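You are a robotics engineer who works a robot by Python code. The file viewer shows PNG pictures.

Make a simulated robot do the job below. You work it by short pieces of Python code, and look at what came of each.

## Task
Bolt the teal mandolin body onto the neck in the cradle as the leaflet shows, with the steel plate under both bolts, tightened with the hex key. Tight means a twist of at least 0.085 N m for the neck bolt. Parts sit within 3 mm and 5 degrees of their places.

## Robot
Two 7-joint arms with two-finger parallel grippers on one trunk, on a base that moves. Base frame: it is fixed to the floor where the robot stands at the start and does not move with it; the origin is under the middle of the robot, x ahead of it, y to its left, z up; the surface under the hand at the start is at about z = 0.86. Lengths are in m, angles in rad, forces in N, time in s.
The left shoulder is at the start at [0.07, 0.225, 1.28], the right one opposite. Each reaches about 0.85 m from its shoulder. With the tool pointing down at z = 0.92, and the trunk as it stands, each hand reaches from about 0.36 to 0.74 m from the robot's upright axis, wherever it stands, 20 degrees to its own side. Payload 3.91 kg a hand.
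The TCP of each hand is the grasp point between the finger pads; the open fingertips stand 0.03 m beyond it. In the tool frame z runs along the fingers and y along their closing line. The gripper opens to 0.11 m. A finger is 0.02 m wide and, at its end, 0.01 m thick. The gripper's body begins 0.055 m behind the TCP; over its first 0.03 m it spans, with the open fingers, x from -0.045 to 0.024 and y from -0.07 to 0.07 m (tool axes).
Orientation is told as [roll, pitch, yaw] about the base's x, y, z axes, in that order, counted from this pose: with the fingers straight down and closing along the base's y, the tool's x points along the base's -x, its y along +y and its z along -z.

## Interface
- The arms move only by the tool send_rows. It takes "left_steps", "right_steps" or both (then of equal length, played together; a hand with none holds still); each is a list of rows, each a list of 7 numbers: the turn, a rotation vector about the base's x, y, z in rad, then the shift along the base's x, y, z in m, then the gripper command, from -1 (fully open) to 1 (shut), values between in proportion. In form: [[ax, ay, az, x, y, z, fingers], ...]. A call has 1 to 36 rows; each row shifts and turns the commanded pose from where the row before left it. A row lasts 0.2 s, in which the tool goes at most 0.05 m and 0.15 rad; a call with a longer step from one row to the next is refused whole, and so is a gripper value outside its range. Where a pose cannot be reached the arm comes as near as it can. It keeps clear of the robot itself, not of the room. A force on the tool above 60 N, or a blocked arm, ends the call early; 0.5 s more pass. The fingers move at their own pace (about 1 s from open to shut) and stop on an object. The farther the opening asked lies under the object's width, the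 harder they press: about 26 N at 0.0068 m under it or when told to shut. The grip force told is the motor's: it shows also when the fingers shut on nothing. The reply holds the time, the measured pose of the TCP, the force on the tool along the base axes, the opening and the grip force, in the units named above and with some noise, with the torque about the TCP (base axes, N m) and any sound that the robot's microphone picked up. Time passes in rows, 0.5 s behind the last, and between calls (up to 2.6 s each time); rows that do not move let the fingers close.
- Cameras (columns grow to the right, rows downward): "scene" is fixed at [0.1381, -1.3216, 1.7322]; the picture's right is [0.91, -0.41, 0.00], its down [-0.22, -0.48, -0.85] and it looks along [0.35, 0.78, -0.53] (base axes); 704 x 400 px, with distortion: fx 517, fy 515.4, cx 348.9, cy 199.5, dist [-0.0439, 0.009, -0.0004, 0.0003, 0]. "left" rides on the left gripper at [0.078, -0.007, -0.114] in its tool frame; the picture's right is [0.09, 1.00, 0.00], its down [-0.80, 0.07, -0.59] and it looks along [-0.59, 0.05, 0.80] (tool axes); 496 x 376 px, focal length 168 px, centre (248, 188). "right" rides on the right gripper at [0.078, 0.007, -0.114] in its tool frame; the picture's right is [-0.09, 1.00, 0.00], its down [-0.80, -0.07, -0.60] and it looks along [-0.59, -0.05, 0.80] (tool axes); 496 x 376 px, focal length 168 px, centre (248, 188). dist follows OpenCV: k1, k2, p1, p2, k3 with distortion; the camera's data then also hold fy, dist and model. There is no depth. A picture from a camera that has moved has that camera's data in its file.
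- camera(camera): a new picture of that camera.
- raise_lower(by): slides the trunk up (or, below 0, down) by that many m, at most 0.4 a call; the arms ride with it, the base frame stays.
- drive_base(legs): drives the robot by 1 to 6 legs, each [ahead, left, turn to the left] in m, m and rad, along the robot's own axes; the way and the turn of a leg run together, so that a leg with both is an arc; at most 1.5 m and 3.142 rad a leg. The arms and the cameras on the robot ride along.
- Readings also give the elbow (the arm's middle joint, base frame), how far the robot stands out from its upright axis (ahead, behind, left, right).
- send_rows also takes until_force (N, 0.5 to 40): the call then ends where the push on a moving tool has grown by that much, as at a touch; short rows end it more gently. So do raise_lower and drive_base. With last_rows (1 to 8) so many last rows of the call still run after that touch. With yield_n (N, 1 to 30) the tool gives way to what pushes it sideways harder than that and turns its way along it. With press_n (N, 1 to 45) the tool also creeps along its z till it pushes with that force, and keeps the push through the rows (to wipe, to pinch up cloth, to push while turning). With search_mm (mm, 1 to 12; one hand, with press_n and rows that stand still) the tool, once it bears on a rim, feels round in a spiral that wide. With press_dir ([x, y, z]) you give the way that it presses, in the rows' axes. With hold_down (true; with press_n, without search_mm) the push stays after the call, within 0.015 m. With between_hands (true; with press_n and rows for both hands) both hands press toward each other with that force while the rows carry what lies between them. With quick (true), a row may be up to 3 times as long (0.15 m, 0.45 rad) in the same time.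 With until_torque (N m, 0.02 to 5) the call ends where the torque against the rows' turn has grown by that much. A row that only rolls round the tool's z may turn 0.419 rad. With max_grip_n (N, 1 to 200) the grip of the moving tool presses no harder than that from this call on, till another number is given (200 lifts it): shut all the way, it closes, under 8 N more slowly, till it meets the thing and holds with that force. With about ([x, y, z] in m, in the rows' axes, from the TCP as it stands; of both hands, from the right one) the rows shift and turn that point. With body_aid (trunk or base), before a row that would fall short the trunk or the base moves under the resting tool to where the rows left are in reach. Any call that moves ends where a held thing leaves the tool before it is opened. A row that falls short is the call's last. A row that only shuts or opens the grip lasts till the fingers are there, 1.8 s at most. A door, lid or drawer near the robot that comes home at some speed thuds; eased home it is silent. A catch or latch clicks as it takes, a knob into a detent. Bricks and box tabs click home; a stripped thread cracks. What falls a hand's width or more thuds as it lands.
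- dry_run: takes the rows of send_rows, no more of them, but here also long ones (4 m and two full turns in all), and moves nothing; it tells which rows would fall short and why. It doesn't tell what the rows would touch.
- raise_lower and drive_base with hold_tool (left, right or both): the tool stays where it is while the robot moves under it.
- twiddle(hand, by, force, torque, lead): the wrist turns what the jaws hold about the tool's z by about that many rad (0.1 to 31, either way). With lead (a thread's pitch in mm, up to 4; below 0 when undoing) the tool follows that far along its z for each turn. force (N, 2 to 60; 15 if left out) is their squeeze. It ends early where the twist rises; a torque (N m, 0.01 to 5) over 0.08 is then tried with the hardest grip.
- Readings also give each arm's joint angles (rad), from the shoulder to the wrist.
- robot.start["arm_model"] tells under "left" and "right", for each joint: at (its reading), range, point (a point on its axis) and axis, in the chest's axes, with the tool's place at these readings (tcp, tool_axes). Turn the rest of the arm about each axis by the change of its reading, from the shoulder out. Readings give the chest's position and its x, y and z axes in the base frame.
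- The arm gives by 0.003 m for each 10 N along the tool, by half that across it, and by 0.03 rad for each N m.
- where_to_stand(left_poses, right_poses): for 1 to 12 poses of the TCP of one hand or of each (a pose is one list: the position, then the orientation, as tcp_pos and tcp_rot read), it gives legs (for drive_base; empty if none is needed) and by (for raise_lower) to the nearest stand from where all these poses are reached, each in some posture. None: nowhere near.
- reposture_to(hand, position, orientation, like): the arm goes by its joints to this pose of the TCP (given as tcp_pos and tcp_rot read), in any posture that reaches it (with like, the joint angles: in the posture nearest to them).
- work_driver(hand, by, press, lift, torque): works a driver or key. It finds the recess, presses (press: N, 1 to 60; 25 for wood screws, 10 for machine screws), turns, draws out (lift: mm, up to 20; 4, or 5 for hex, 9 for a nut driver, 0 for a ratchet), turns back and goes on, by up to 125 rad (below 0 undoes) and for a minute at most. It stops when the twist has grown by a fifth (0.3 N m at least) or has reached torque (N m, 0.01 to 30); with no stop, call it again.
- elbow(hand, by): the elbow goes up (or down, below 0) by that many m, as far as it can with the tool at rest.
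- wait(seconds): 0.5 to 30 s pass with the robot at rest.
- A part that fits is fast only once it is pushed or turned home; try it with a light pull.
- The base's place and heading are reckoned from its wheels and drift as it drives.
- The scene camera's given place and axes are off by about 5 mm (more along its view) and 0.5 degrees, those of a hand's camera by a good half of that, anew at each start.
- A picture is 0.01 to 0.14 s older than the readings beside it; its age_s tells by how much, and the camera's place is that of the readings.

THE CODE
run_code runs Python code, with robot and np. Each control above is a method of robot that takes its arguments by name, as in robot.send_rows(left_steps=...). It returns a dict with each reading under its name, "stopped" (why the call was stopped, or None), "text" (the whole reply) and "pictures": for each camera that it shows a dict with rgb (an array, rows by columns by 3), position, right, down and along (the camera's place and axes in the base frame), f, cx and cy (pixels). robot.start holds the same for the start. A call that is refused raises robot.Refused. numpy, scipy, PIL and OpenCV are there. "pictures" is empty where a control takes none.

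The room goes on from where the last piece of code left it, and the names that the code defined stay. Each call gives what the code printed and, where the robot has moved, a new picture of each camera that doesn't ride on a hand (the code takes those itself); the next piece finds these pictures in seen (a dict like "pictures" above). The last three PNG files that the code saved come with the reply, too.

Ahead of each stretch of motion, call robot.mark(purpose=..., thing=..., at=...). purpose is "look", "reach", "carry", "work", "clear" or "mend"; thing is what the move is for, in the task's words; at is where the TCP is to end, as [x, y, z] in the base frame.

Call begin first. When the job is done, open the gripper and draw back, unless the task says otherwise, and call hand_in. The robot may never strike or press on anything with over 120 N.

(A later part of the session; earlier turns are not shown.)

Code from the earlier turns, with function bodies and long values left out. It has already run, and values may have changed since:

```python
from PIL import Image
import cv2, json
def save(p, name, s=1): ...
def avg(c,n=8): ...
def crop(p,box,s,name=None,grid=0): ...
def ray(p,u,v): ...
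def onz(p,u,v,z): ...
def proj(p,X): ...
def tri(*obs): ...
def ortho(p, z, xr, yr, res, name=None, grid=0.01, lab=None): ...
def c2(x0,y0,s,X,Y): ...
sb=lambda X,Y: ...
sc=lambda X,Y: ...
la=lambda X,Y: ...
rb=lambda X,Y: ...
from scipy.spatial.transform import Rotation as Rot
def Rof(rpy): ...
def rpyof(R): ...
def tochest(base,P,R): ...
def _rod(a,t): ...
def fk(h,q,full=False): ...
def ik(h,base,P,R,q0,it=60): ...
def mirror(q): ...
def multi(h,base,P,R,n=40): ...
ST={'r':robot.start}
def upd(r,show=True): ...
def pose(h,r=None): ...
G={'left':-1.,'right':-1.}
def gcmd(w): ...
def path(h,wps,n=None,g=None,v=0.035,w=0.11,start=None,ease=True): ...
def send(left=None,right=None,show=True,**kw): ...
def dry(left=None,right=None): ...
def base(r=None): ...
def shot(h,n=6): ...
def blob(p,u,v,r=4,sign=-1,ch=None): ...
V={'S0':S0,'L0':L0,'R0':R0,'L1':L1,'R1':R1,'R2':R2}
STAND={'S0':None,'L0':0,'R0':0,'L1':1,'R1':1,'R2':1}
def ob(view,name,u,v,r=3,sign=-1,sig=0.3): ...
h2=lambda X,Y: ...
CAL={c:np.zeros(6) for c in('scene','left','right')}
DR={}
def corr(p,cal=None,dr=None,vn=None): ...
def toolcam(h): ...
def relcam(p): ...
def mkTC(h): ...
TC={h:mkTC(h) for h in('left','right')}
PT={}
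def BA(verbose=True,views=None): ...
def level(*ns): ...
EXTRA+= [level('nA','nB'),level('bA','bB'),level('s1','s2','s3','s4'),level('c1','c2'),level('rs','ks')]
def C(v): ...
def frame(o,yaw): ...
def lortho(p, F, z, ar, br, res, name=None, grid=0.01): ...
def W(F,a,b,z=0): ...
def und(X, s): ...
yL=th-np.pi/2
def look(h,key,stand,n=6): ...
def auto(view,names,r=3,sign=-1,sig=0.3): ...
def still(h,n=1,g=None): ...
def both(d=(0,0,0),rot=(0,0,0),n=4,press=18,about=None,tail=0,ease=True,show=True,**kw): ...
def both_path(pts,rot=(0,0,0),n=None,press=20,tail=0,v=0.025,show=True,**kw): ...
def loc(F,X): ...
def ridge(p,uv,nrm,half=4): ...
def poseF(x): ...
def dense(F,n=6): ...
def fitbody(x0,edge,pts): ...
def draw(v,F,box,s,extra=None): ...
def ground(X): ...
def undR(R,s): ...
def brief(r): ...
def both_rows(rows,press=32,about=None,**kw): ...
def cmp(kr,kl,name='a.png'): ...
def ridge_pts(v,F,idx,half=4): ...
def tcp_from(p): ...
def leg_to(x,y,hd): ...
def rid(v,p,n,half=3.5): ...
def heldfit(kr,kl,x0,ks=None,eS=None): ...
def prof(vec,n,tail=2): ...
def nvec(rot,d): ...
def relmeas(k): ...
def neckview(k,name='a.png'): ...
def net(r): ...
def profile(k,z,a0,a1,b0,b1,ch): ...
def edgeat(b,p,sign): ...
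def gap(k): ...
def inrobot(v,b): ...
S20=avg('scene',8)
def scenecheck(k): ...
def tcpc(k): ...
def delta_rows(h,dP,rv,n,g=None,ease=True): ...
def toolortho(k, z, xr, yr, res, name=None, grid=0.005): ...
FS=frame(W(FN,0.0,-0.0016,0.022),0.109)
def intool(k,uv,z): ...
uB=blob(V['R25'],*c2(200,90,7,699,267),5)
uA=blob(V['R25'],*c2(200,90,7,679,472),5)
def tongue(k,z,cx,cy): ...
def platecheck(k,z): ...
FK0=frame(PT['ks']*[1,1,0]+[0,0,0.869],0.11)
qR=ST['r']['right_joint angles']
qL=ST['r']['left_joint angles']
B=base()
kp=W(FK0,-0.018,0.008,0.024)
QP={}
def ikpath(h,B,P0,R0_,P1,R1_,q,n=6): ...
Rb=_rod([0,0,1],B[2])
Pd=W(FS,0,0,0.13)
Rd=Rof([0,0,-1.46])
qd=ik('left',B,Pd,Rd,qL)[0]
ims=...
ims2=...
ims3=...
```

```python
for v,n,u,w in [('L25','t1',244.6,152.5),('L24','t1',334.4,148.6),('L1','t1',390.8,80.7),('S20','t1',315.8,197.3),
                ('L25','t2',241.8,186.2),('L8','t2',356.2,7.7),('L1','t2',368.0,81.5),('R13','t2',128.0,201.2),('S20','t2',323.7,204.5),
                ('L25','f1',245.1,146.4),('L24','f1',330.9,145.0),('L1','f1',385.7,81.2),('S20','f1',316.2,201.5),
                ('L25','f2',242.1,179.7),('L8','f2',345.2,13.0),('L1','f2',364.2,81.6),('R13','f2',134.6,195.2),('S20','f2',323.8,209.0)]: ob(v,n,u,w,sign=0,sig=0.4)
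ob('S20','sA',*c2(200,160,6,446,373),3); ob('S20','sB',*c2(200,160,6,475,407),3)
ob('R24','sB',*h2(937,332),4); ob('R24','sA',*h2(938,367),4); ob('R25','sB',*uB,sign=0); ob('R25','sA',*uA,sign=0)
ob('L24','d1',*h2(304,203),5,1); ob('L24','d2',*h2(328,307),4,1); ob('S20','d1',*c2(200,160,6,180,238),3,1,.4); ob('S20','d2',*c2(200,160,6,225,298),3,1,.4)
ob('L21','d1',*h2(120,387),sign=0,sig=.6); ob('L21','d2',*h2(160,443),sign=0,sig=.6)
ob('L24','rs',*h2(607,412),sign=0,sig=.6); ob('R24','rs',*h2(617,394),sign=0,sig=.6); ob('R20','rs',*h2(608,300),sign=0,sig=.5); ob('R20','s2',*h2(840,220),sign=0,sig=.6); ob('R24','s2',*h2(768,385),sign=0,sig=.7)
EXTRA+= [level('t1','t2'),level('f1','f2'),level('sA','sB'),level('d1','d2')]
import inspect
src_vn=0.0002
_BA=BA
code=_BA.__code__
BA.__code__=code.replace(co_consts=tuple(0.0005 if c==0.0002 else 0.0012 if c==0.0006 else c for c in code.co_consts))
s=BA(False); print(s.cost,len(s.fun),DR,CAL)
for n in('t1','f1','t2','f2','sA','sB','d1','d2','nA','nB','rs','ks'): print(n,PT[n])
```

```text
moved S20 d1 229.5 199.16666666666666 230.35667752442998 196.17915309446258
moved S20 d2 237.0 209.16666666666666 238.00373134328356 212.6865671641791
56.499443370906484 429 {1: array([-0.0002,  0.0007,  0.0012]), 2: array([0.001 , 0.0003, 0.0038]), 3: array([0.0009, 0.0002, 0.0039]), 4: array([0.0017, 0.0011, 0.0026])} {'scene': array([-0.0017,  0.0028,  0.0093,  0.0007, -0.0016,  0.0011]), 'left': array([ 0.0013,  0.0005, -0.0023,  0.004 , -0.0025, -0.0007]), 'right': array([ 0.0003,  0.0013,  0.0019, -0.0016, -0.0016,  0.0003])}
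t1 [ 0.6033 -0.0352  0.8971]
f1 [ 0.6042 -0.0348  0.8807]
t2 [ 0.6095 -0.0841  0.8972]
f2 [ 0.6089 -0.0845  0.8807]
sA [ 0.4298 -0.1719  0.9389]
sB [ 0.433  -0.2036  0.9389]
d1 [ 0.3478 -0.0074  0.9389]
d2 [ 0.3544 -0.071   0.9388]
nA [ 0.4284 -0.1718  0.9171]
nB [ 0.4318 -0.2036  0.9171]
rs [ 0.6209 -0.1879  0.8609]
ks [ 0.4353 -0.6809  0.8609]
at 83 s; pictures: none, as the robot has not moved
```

```python
ob('S20','d1',*c2(200,160,6,180,238),sign=0,sig=.4); ob('S20','d2',*c2(200,160,6,225,298),sign=0,sig=.4)
for n in('s3','s4'): ob('S20',n,*proj(C('S20'),PT[n])[0],3)
s=BA(); 
```

```text
cost 36.540571184241195 n 433 finger [0.0095 0.03  ]
scene [-0.0019  0.003   0.0101  0.0008 -0.0014  0.0013]
left [ 0.0013  0.0005 -0.0024  0.0039 -0.0023 -0.0008]
right [ 0.0002  0.0013  0.0019 -0.0016 -0.0015  0.0004]
{1: array([-0.0002,  0.0007,  0.0012]), 2: array([0.001 , 0.0003, 0.0044]), 3: array([0.0004, 0.0001, 0.005 ]), 4: array([0.0017, 0.0011, 0.0038])}
L0 rms 0.18 []
L1 rms 0.23 []
L21 rms 0.20 []
L24 rms 0.35 [('t1', [-0.0, 0.9])]
L25 rms 0.27 []
L3 rms 0.14 []
L8 rms 0.23 []
R0 rms 0.18 []
R1 rms 0.17 []
R13 rms 0.25 []
R2 rms 0.16 []
R20 rms 0.43 []
R24 rms 0.28 []
R25 rms 0.11 []
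R3 rms 0.25 []
R8 rms 0.07 []
S0 rms 0.11 []
S20 rms 0.14 []
S8 rms 0.05 []
[-0.0684  0.1377 -0.1164 -0.0904 -0.0548 -0.302  -0.0327  0.2989] [ 0.0412  0.0095  0.0786 -0.1591 -0.2493  0.1587 -0.3099  0.2916]
bA [ 0.7214 -0.6366  0.9121]
bB [ 0.7249 -0.6682  0.9121]
c1 [ 0.6387 -0.4707  0.9116]
c2 [ 0.6459 -0.5342  0.9115]
d1 [ 0.3472 -0.0074  0.9392]
d2 [ 0.3541 -0.0705  0.9393]
f1 [ 0.604  -0.0346  0.8805]
f2 [ 0.6088 -0.0844  0.8805]
h1 [ 0.4404 -0.4696  0.9104]
h2 [ 0.4448 -0.4933  0.9105]
h3 [ 0.4494 -0.5169  0.9105]
h4 [ 0.4539 -0.5405  0.9105]
h5 [ 0.4822 -0.4651  0.9105]
h6 [ 0.483  -0.489   0.9104]
h7 [ 0.4839 -0.513   0.9104]
h8 [ 0.4847 -0.537   0.9105]
ks [ 0.4353 -0.6808  0.8609]
nA [ 0.4284 -0.1718  0.9171]
nB [ 0.4318 -0.2036  0.9171]
rs [ 0.6209 -0.1878  0.861 ]
s1 [ 0.3551 -0.1478  0.8706]
s2 [ 0.4944 -0.1322  0.8705]
s3 [ 0.5338 -0.4894  0.8706]
s4 [ 0.3954 -0.5048  0.8706]
sA [ 0.4297 -0.1719  0.939 ]
sB [ 0.433  -0.2036  0.939 ]
t1 [ 0.6032 -0.0351  0.897 ]
t2 [ 0.6095 -0.084   0.897 ]
at 83 s; pictures: none, as the robot has not moved
```

```python
PR,RRc=pose('right'); PL,RLc=pose('left')
Pt,Rt=tcpc('L25'); t1=onz(C('L25'),244.6,152.5,0.897); print('bolt from L25',t1,'tcp',Pt)
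dL=t1+[0,0,0.025+0.009]-Pt; print(dL)
FK0=frame(PT['ks']*[1,1,0]+[0,0,0.870],0.11)
preK=und(W(FK0,-0.016,0.008,0.095),4)
g=gcmd(0.05)
r1=still('right',3,g); l1=still('left',3,gcmd(0.03))
r2=path('right',[(PR+[0,0,0.025],None),(PR+[0,-0.05,0.06],None),(preK+[0,0.08,0.04],None),(preK,Rof([0,0,0.11+np.pi/2]))],v=0.04,g=g)
for row in r2[6:]: row[6]=gcmd(0.024)
l2=path('left',[(PL+dL,Rof([0,0,rpyof(RLc)[2]]))],n=8,g=gcmd(0.024)); l2=l2+still('left',len(r2)-8,gcmd(0.024))
dry(l1+l2,r1+r2)
robot.mark(purpose='reach',thing='neck bolt',at=[float(x) for x in PL+dL-[0,0,0.009]])
r=send(l1+l2,r1+r2,show=False); brief(r)
look('right','R30',4); look('left','L30',4)
save(V['R30'],'a.png',2); crop(V['L30'],(215,130,285,215),12,'b.png',5)
S30=avg('scene',8); S30['cam']='scene'; V['S30']=S30; STAND['S30']=None; crop(S30,(250,180,340,250),12,'c.png',10);
```

```text
bolt from L25 [ 0.6034 -0.0359  0.897 ] tcp [ 0.6057 -0.0317  0.9651]
[-0.0023 -0.0041 -0.0341]
every row is in reach
t 88.7 stopped None
left [0.6035, -0.037, 0.9303] [0.002, -0.003, -1.463] F [0.2, -0.1, -1.3] T [0.01, -0.01, -0.02] open 0.0243 0.0
right [0.4172, -0.6775, 0.9629] [-0.002, 0.001, 1.675] F [0.0, 0.2, 0.2] T [0.0, 0.01, 0.02] open 0.0241 0.0
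at 89 s; pictures: scene, a.png, b.png, c.png
```

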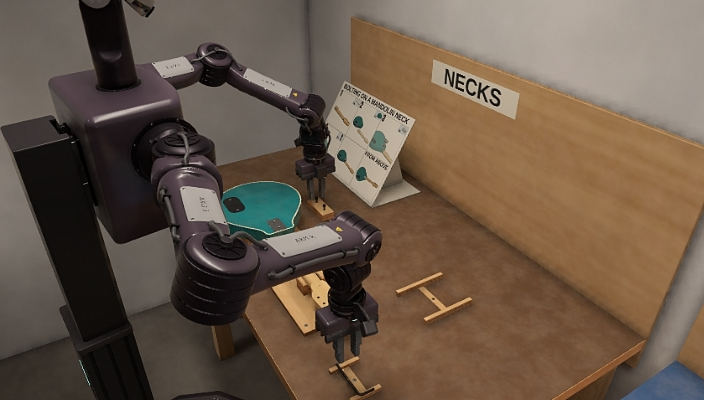

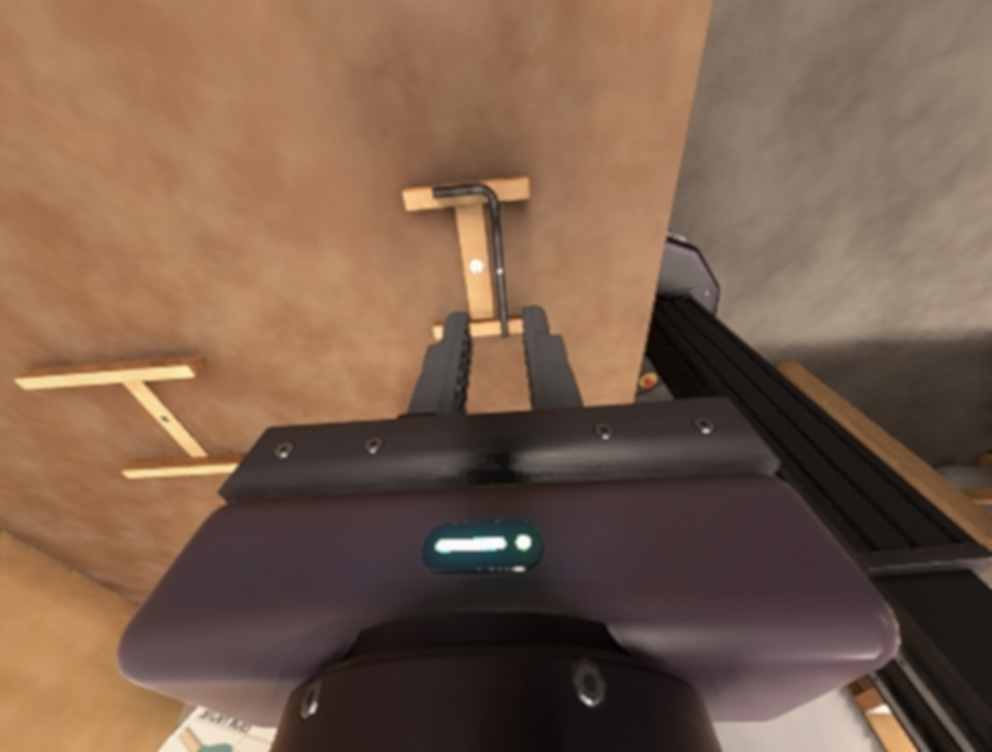

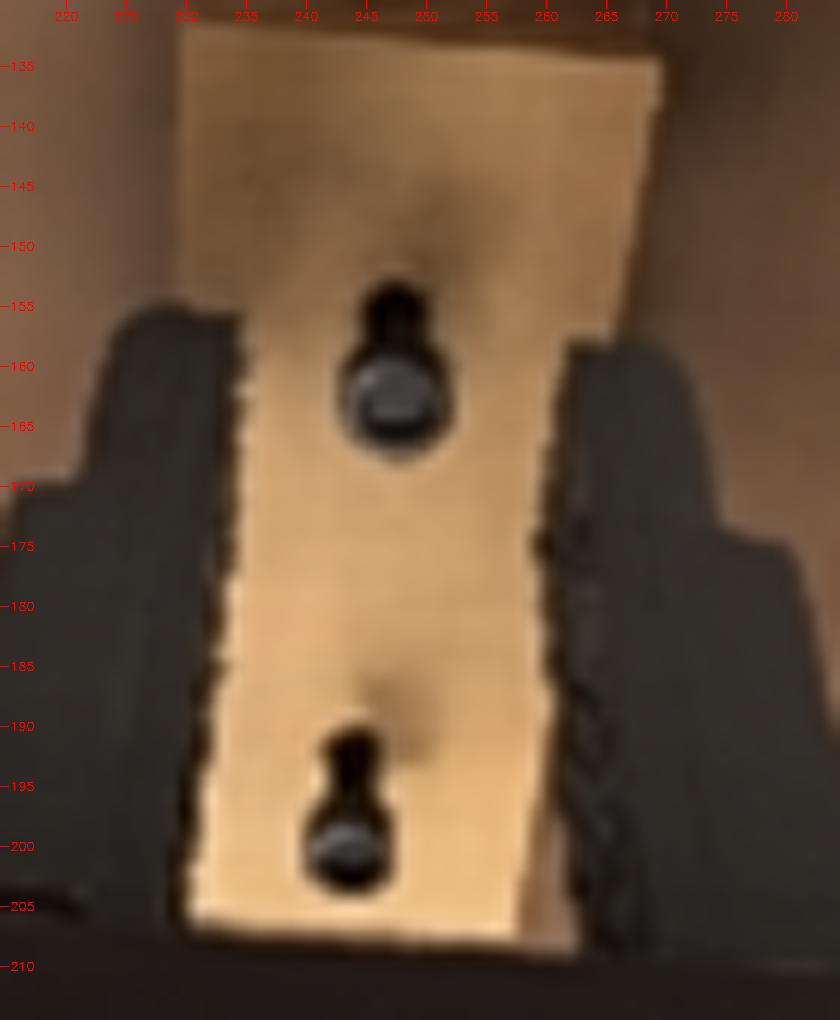

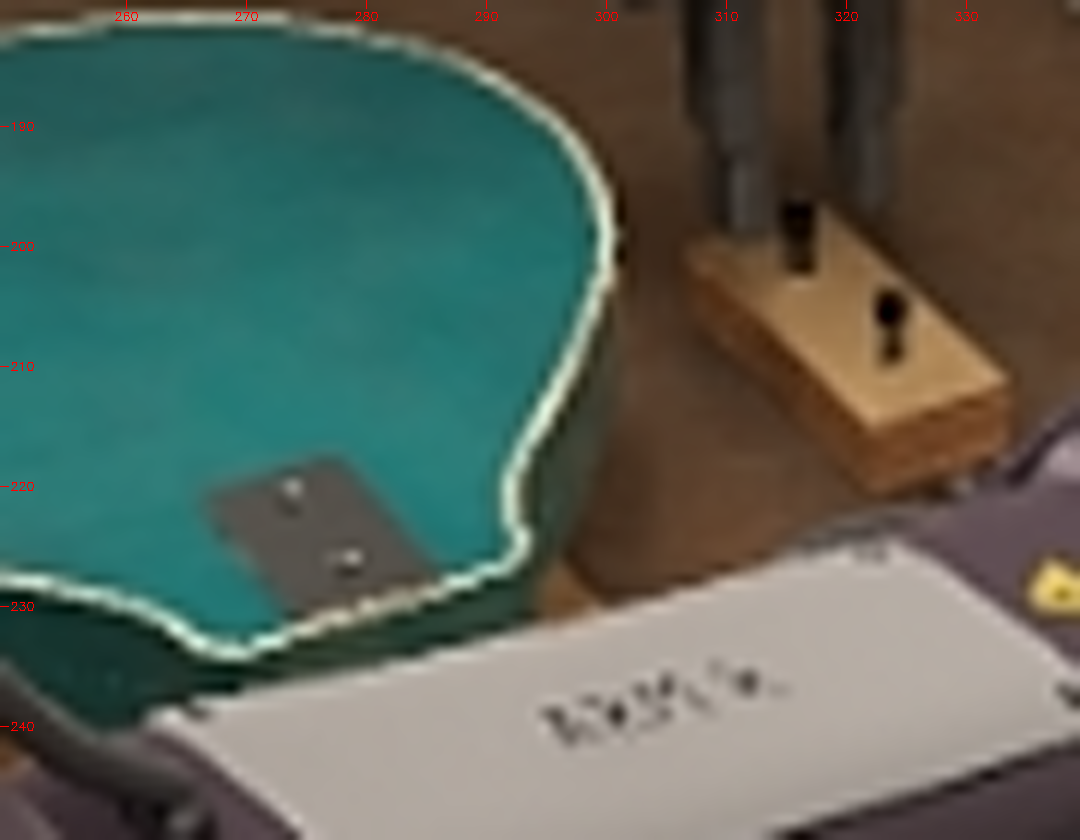

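```python
def circ(c,r,ax=(0,0,1),n=48):
    ax=np.array(ax,float); ax/=np.linalg.norm(ax); u=np.cross(ax,[0,1,0.01]); u/=np.linalg.norm(u); v=np.cross(ax,u); t=np.linspace(0,2*np.pi,n)
    return np.array(c)+r*(np.cos(t)[:,None]*u+np.sin(t)[:,None]*v)
def over(k,cam,curves,box,s,gain=1.0):
    p=dict(V[k]); p['rgb']=np.clip(255*(p['rgb']/255.)**(1/gain),0,255).astype(np.uint8); im=crop(p,box,s,grid=5)
    for c,col in curves:
        uv=(proj(cam,c)-[box[0],box[1]]+.5)*s; cv2.polylines(im,[np.round(uv*8).astype(np.int32)],False,col,1,cv2.LINE_AA,3)
    return im
def boltc(top,ax,L,hd=0.00425):
    top=np.array(top,float); ax=np.array(ax,float)/np.linalg.norm(ax)
    return [(circ(top,hd,ax),(255,0,0)),(circ(top+0.005*ax,hd,ax),(255,160,0)),(circ(top+L*ax,0.0025,ax),(0,255,0))]
def fingc(w):
    return [(np.array([[0.0095,s*(w/2+0.008),0.03],[0.0095,s*w/2,0.03],[-0.0095,s*w/2,0.03],[-0.0095,s*w/2,0.0]]),(0,200,255)) for s in(1,-1)]
ob('L30','t1',247.5,163.7,sign=0,sig=.3); ob('L30','t2',243.6,200.9,sign=0,sig=.3); ob('L30','f1',247.4,155.8,sign=0,sig=.3); ob('L30','f2',243.8,192.1,sign=0,sig=.3)
ob('R30','ks',*h2(476,266),5,1)
s=BA(False); print(s.cost,PT['t1'],PT['f1'],PT['t2'],PT['f2'])
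tl=corr(TC['left']); Pt,Rt=tcpc('L30'); zt=Pt[2]-PT['t1'][2]; print(Pt,zt)
top=intool('L30',(247.5,163.7),zt); foot=intool('L30',(247.4,155.8),zt+0.0165); print(top,foot)
Image.fromarray(over('L30',tl,boltc(top,foot-top,0.0165)+fingc(0.0243),(225,145,272,180),24,1.5)).save('a.png')
```

```text
45.75521195819371 [ 0.6036 -0.0349  0.8968] [ 0.6039 -0.0343  0.88  ] [ 0.6096 -0.0838  0.8968] [ 0.6092 -0.084   0.88  ]
[ 0.6044 -0.0353  0.9306] 0.03376903841619838
[0.0001 0.0003 0.0338] [0.0009 0.     0.0503]
at 89 s; pictures: a.png
```

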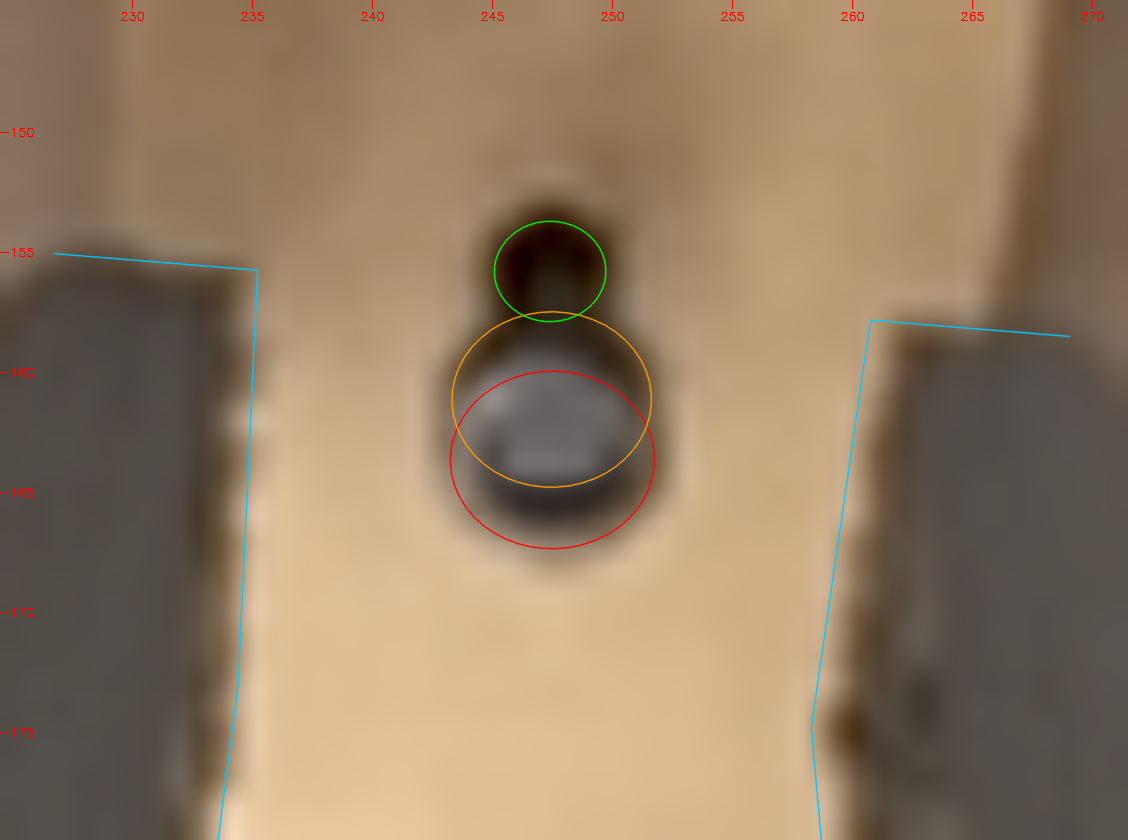

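```python
g=G['left']
r=send(left=[[0,0,0,0.0001,0,-0.003,g],[0,0,0,0.0002,0,-0.004,g],[0,0,0,0,0,-0.0018,g],[0,0,0,0,0,0,g],[0,0,0,0,0,0,1.0]],show=False); brief(r)
look('left','L31',4)
if r['left_opening']<0.004 or r['left_opening']>0.012: 
    print('fingers not there yet')
Image.fromarray(over('L31',tl,boltc([0,0,0.025],[0,0,1],0.0165)+fingc(0.0085),(225,145,272,180),24,1.5)).save('a.png')
```

```text
t 90.5 stopped None
left [0.6039, -0.0371, 0.9231] [0.001, -0.001, -1.461] F [-0.21, 0.09, 0.24] T [0.02, 0.01, -0.01] open 0.0089 26.1
right [0.4171, -0.6777, 0.9628] [-0.002, 0.001, 1.675] F [-0.19, -0.06, 0.11] T [0.02, 0.0, -0.04] open 0.0241 0.1
at 90 s; pictures: scene, a.png
```

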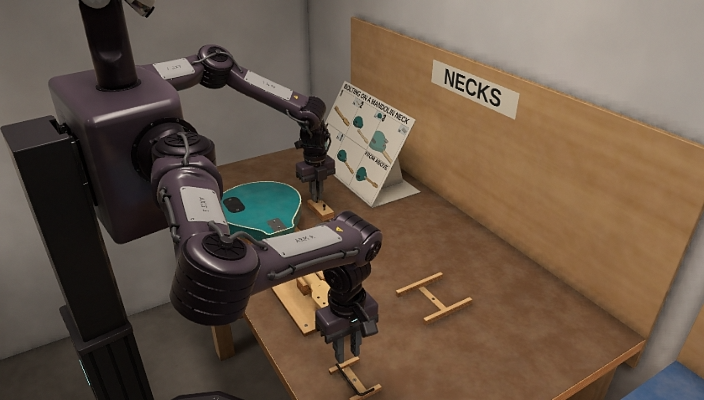

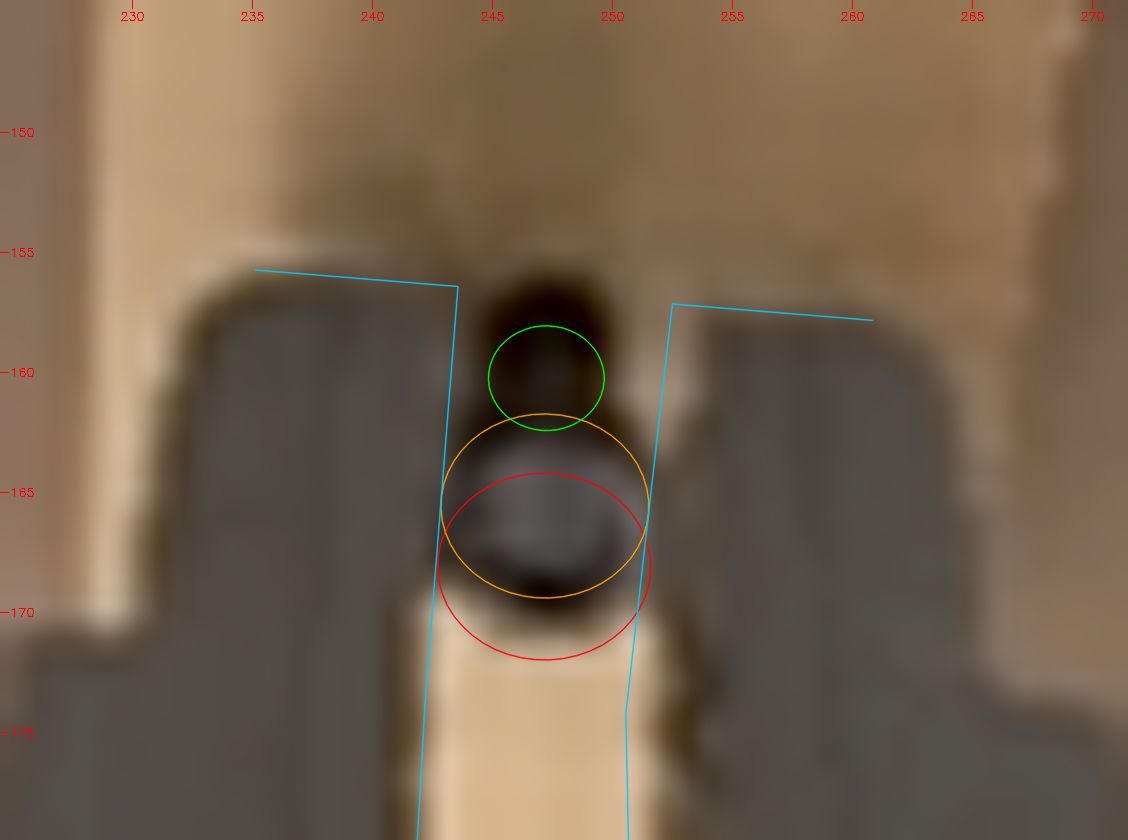

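```python
FS=frame((PT['sA']+PT['sB'])/2,0.109); print(FS[0])
PL,RLc=pose('left')
tgt=und(W(FS,0.028,0.016,0.0025+0.062+0.012),4); print(tgt)
robot.mark(purpose='carry',thing='neck bolt',at=[float(x) for x in und(W(FS,0,0.016,0.04),4)])
up_=[[0,0,0,0,0,z,1.0] for z in(0.002,0.004,0.006,0.008,0.012)]
ll=up_+path('left',[(PL+[0,0,0.075],None),(PL+[-0.03,-0.03,0.1],None),(tgt+[0.02,0.015,0.008],Rof([0,0,yL])),(tgt,None)],start=(PL+[0,0,0.032],RLc),v=0.028,ease=True)
ll[5][5]+=0; dry(left=ll)
r=send(left=ll+still('left',1),show=False); brief(r)
look('left','L32',4); crop(V['L32'],(195,110,285,195),11,'a.png',5)
S32=avg('scene',10); S32['cam']='scene'; V['S32']=S32; STAND['S32']=None; crop(S32,(255,180,315,240),16,'b.png',5);
```

```text
[ 0.4313 -0.1877  0.9389]
[ 0.4563 -0.1702  1.0154]
every row is in reach
t 94.0 stopped None
left [0.456, -0.1703, 1.0146] [0.001, 0.001, -1.46] F [-0.4, 0.1, 0.3] T [-0.01, -0.03, 0.02] open 0.0089 25.9
right [0.417, -0.6775, 0.9629] [-0.002, 0.001, 1.675] F [-0.2, -0.3, 0.3] T [-0.01, 0.01, 0.02] open 0.0241 0.0
at 94 s; pictures: scene, a.png, b.png
```

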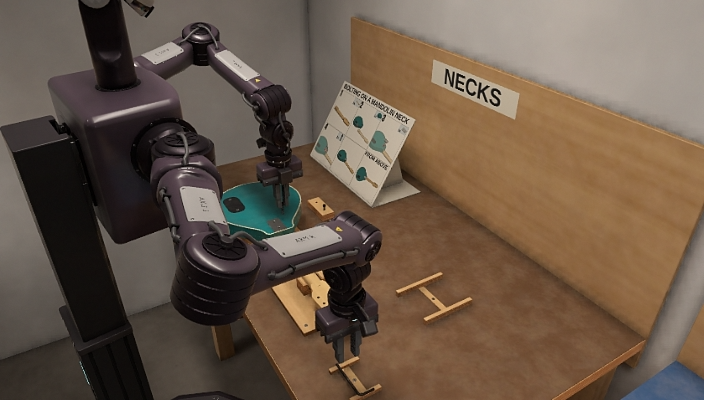

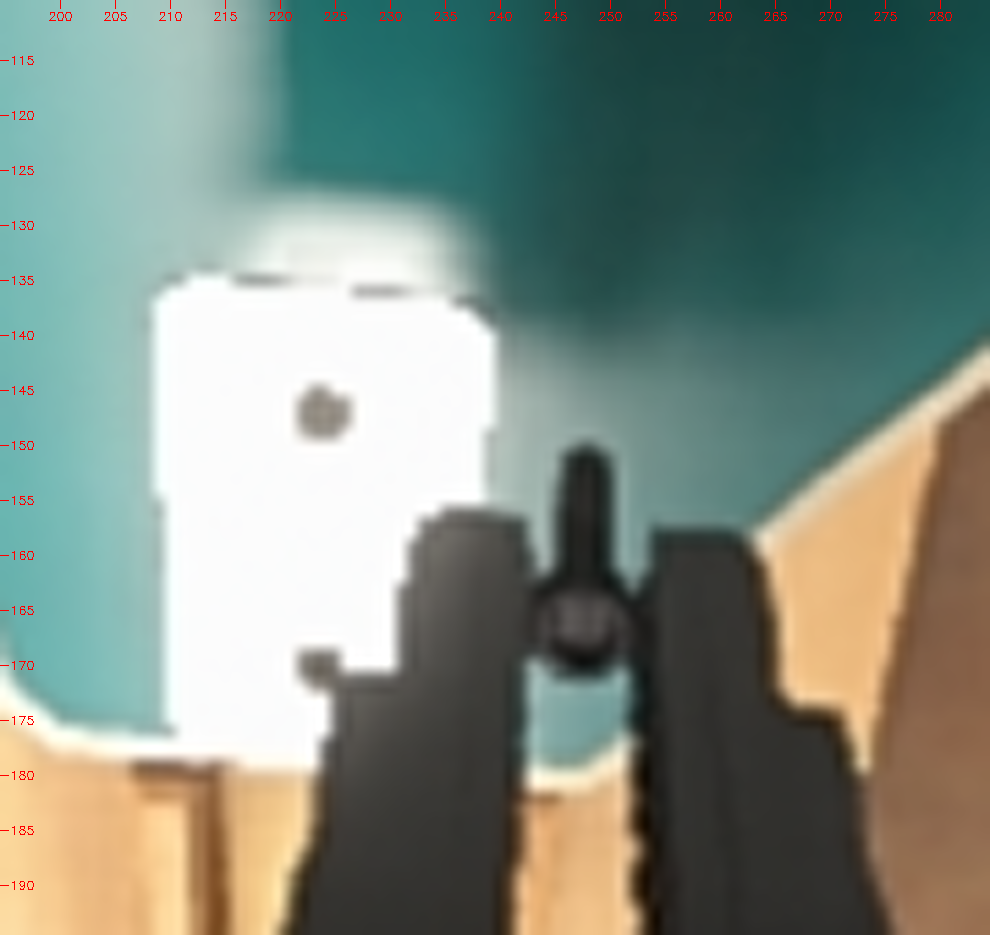

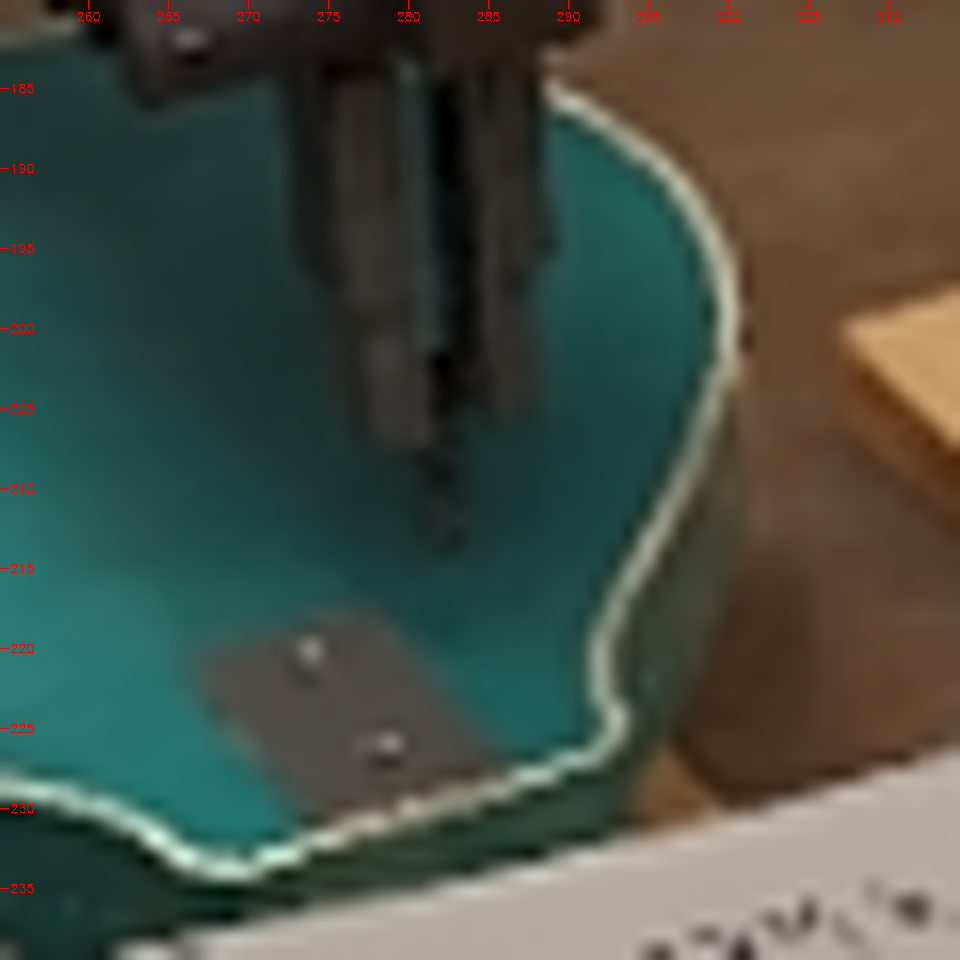

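```python
for L in(0.030,0.033,0.035,0.037): print(L,intool('L32',(247.7,151.7),0.0265+L))
print('head',intool('L32',(247.5,167.1),0.0265))
zp=tcpc('L32')[0][2]-0.9415; print('plate top z in tool',zp)
uh=blob(V['L32'],224,147,4); print(uh,intool('L32',uh,zp),intool('L32',(223.8,170.3),zp))
print('hole in seat frame',loc(FS,onz(C('L32'),*uh,0.9415)),tcpc('L32')[0],rpyof(tcpc('L32')[1]))
Pt,Rt=tcpc('L32'); 
a=over('L32',tl,boltc([0,0.0003,0.0265],[0,0,1],0.035)+fingc(0.009),(215,140,262,180),20,1.3)
b_=over('S32',C('S32'),[(c@Rt.T+Pt,col) for c,col in boltc([0,0.0003,0.0265],[0,0,1],0.035)+fingc(0.009)],(268,188,298,228),20,2.0)
Image.fromarray(np.hstack([a,b_])).save('a.png')
```

```text
0.03 [0.0028 0.0002 0.0565]
0.033 [0.0015 0.0003 0.0595]
0.035 [0.0006 0.0004 0.0615]
0.037 [-0.0003  0.0004  0.0635]
head [0.0003 0.0003 0.0265]
plate top z in tool 0.07370721250304202
(223.87350955775665, 147.15494290581037) [-0.0016 -0.0279  0.0737] [-0.0333 -0.0279  0.0737]
hole in seat frame [-0.0012  0.0129  0.0026] [ 0.4564 -0.17    1.0152] [-0.0017 -0.0015 -1.4543]
at 94 s; pictures: a.png
```

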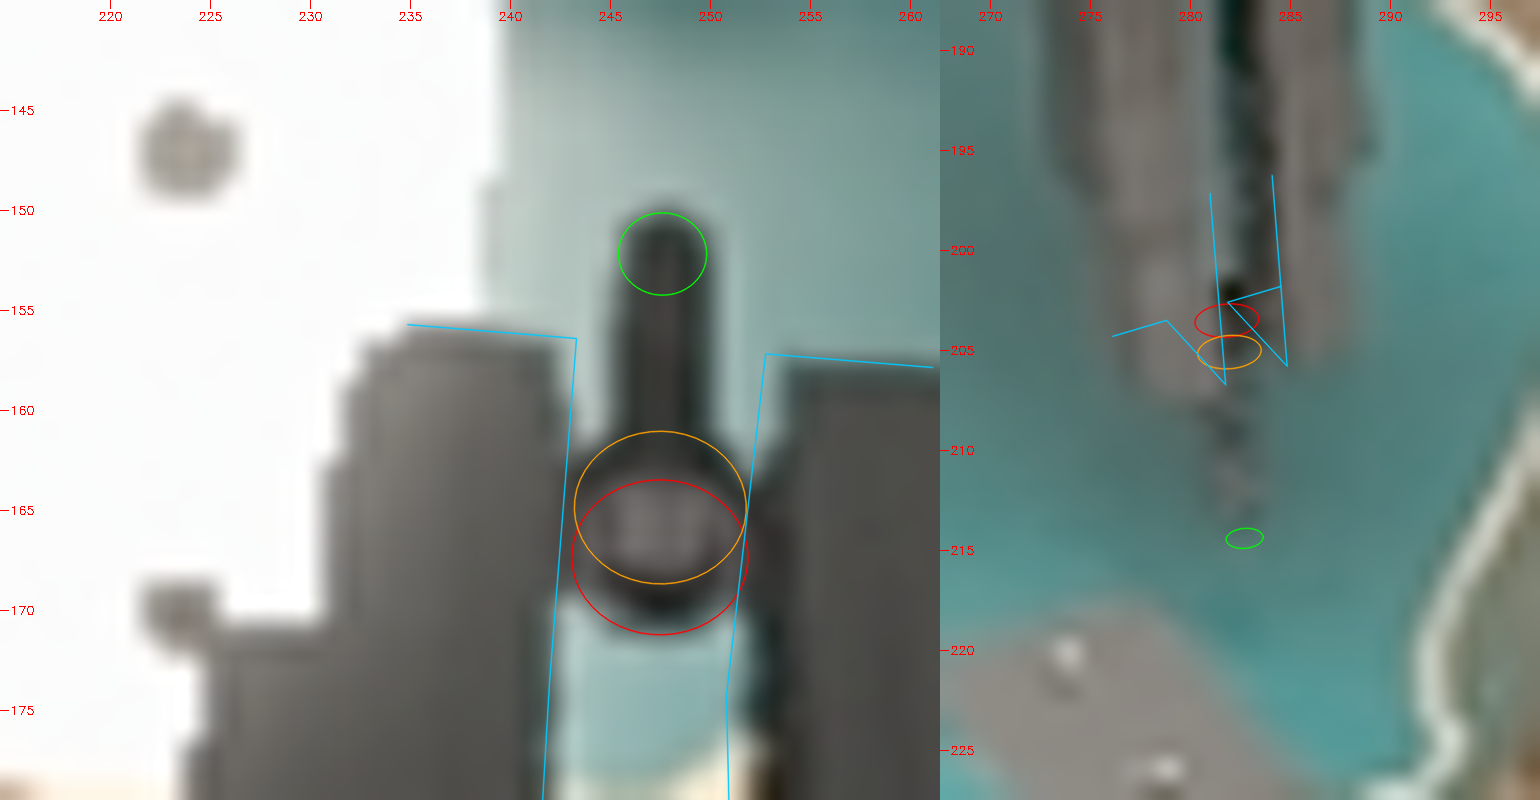

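```python
P,R=pose('left'); d=R@np.array([-0.0024,-0.0282,0]); d[2]=-0.007
r=send(left=path('left',[(P+d,None)],n=5)+still('left',3),show=False); brief(r)
look('left','L33',4)
zp=pose('left')[0][2]-0.942
def platemodel(cx,cy,z,ang=0):
    c,s=np.cos(ang),np.sin(ang); M=np.array([[c,-s,0],[s,c,0],[0,0,1]]); o=np.array([cx,cy,z])
    box=np.array([[.014,.018,0],[.014,-.018,0],[-.046,-.018,0],[-.046,.018,0],[.014,.018,0]])
    return [(box@M.T+o,(255,0,255)),(circ(o,0.0032),(255,0,255)),(circ(o+M@[-0.032,0,0],0.0032),(255,0,255))]
a=over('L32',tl,platemodel(-0.0016,-0.0279,0.0737),(200,128,250,180),14,1.0)
b_=over('L33',tl,platemodel(0.0011,0.0003,zp)+boltc([0,0.0003,0.0265],[0.02,0,1],0.035),(223,128,273,180),14,1.0)
Image.fromarray(np.hstack([a,b_])).save('a.png')
```

```text
t 95.7 stopped None
left [0.4286, -0.1767, 1.008] [-0.001, -0.001, -1.46] F [0.33, 0.04, -0.18] T [-0.02, 0.0, 0.04] open 0.0089 25.9
right [0.4171, -0.6777, 0.9628] [-0.002, 0.001, 1.675] F [0.23, 0.05, -0.09] T [-0.03, -0.01, -0.02] open 0.0241 0.0
at 96 s; pictures: scene, a.png
```

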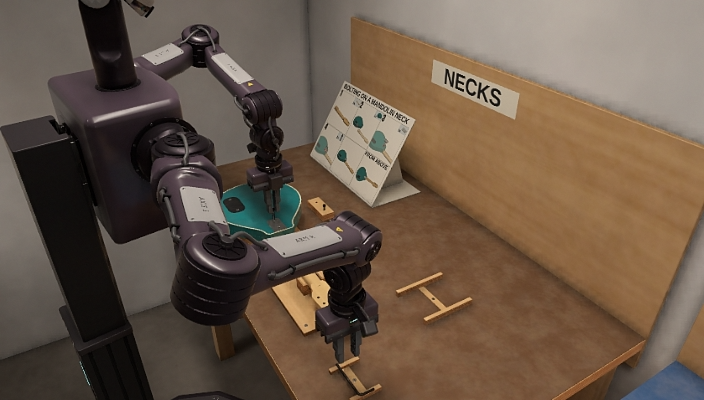

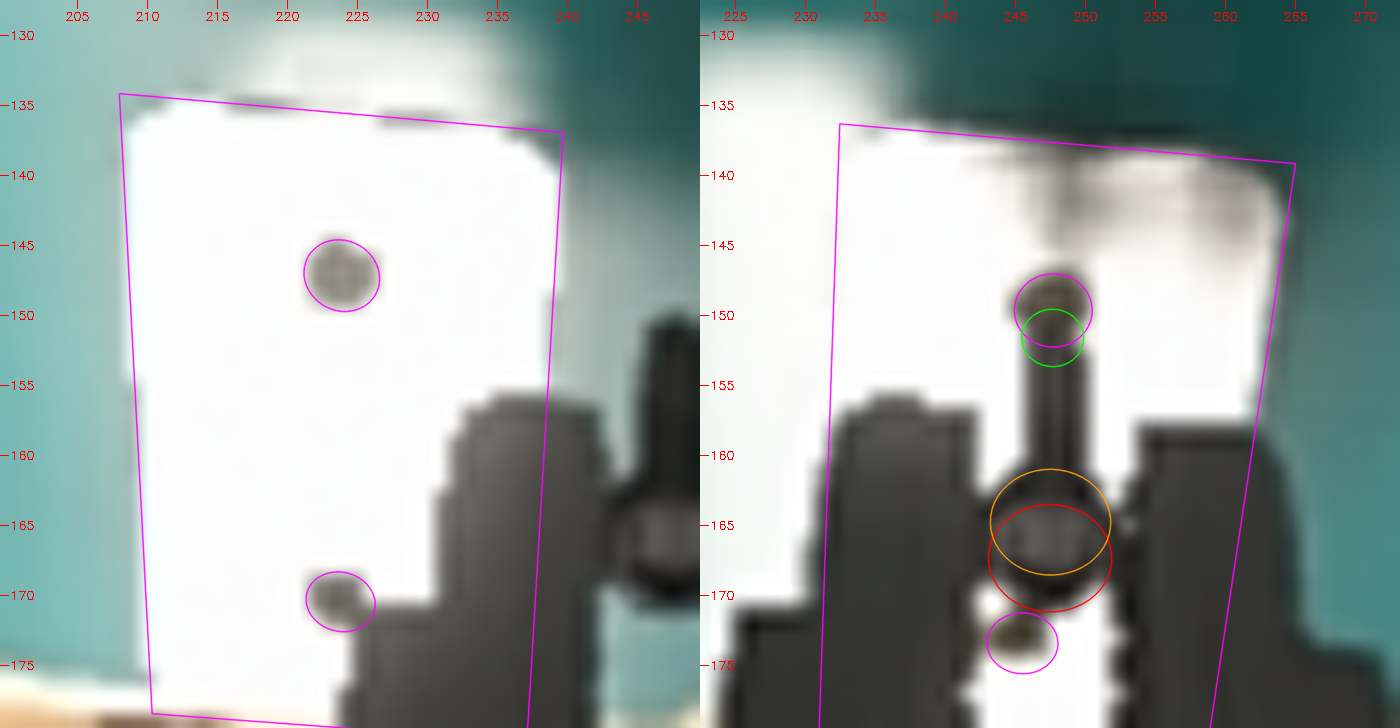

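```python
P,R=pose('left'); d=R@np.array([0.0003,-0.0002,0])
rows=[[0,0,0,float(d[0]),float(d[1]),-0.001,1.0]]+[[0,0,0,0,0,-0.001,1.0]]*8+[[0,0,0,0,0,-0.002,1.0]]*8+[[0,0,0,0,0,-0.001,1.0]]*8
r=send(left=rows,until_force=3,show=False); brief(r)
look('left','L34',4)
zp=pose('left')[0][2]-0.942; print(zp)
Image.fromarray(over('L34',tl,platemodel(0.0005,0.0003,zp)+boltc([0,0.0003,0.0265],[0.02,0,1],zp-0.0265),(220,135,275,195),16,1.0)).save('a.png')
```

```text
t 101.0 stopped stopped in row 24 (left hand): the force on the tool changed by as much as was asked; the commanded pose now lies on the row's line, as far along as the tool got
left [0.4282, -0.1763, 0.9755] [-0.001, -0.001, -1.461] F [-1.0, 1.4, -0.7] T [0.0, 0.01, 0.0] open 0.0088 26.2
right [0.417, -0.6776, 0.9629] [-0.002, 0.001, 1.675] F [0.0, 0.7, -0.7] T [-0.01, 0.01, 0.01] open 0.0241 0.0
  ! stopped in row 24 (left hand): the force on the tool changed by as much as was asked; the commanded pose now lies on the row's line, as far along as the tool got
0.033500000000000085
at 101 s; pictures: scene, a.png
```

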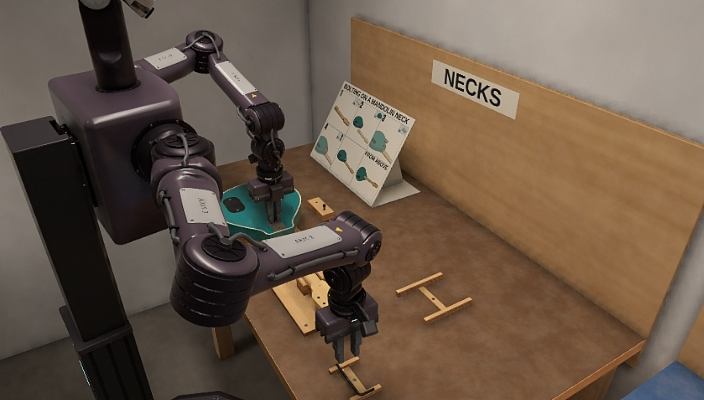

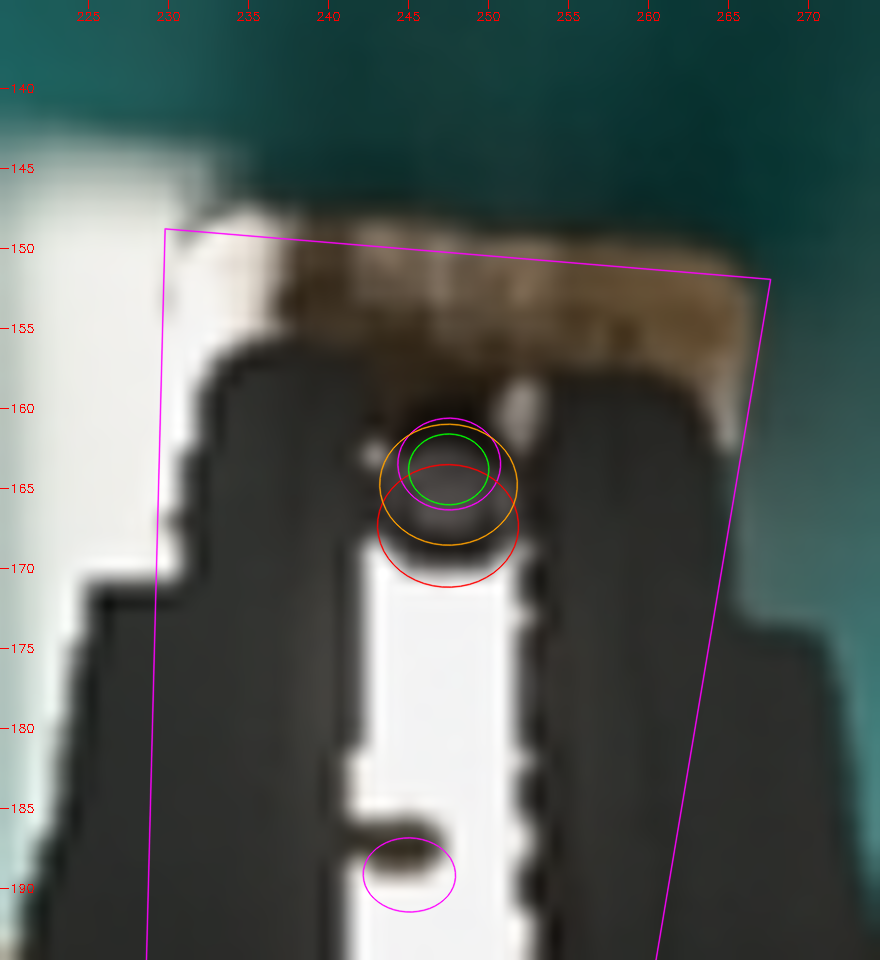

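```python
robot.mark(purpose='work',thing='neck bolt',at=[0.428,-0.1755,0.973])
r=send(left=[[0,0,0,-0.0002,0.0007,0,1.0]]+still('left',5),press_n=4,show=False); brief(r)
look('left','L35',4)
zp=pose('left')[0][2]-0.942; print(zp)
Image.fromarray(over('L35',tl,platemodel(0.0005,0.0003,zp)+boltc([0,0.0003,0.0265],[0.02,0,1],zp-0.0265),(220,135,275,195),16,1.0)).save('a.png')
```

```text
t 102.4 stopped None
left [0.4282, -0.1762, 0.9755] [0.001, -0.003, -1.461] F [-0.63, -1.13, 4.18] T [0.0, 0.02, 0.03] open 0.0088 25.9
right [0.4169, -0.6778, 0.9628] [-0.002, 0.001, 1.675] F [0.1, 0.07, -0.15] T [0.01, 0.0, 0.0] open 0.0241 0.1
0.033500000000000085
at 102 s; pictures: scene, a.png
```

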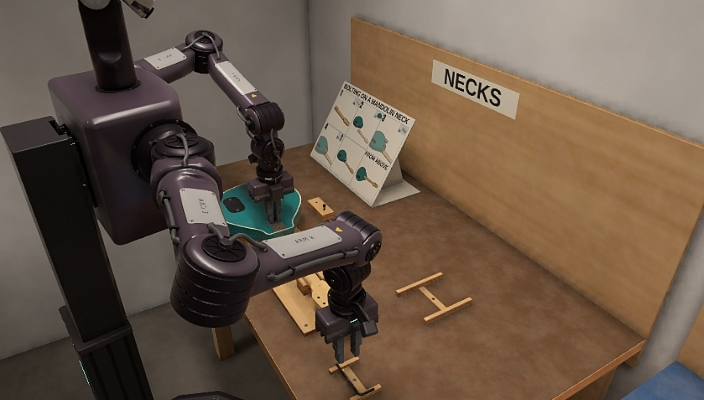

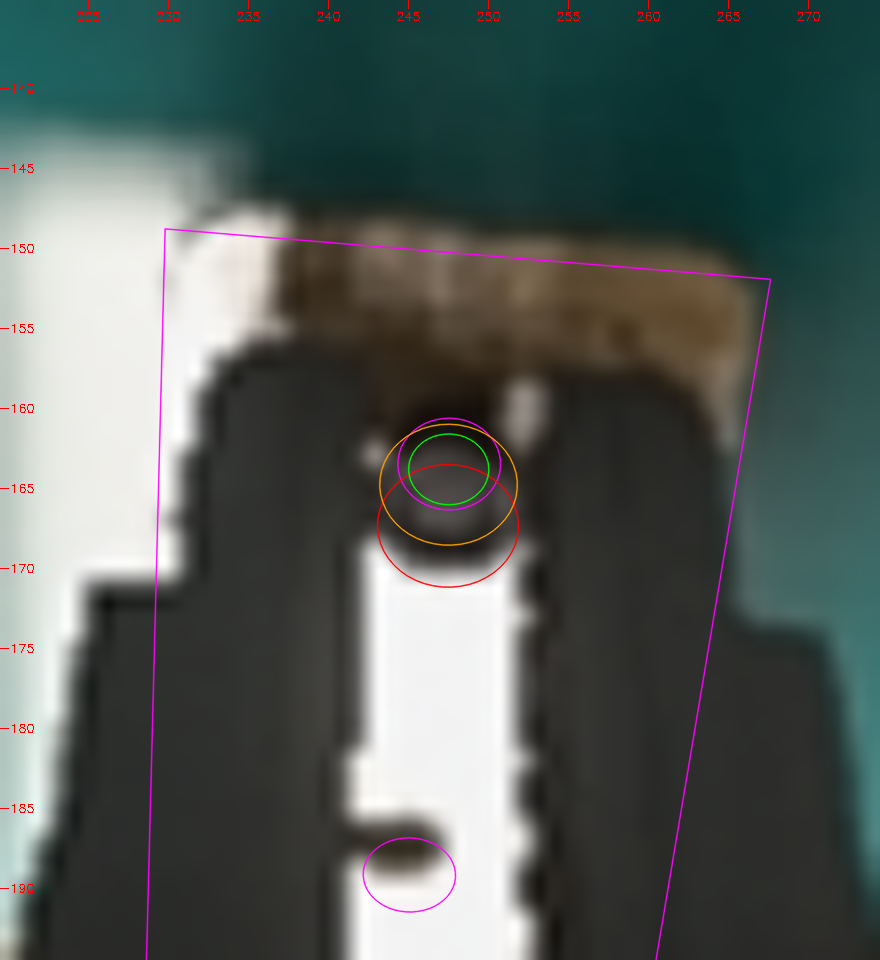

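```python
r=upd(robot.twiddle(hand='left',by=12.5,force=12,torque=0.05,lead=0.8),False); brief(r); print(r['left_joint angles'])
G['left']=gcmd(r['left_opening'])
look('left','L36',4)
zp=pose('left')[0][2]-0.9415; print(zp)
crop(V['L36'],(205,125,295,205),11,'a.png',5)
Image.fromarray(over('L36',tl,boltc([0,0.0003,0.0265],[0.0,0,1],zp-0.0265),(225,145,272,185),22,1.5)).save('b.png')
```

```text
t 139.2 stopped None
left [0.4262, -0.1747, 0.9749] [-0.007, -0.006, 1.741] F [0.38, 0.19, -0.18] T [0.0, 0.0, 0.03] open 0.0175 0.0
right [0.4171, -0.6777, 0.9628] [-0.002, 0.001, 1.675] F [-0.19, -0.02, -0.1] T [-0.05, 0.02, -0.01] open 0.0241 0.0
  ! fingers rolled: 12.497
  ! strokes: 5
[1.639, 0.361, -1.927, 1.925, -1.241, -0.061, -1.674]
0.033399999999999985
at 139 s; pictures: scene, a.png, b.png
```

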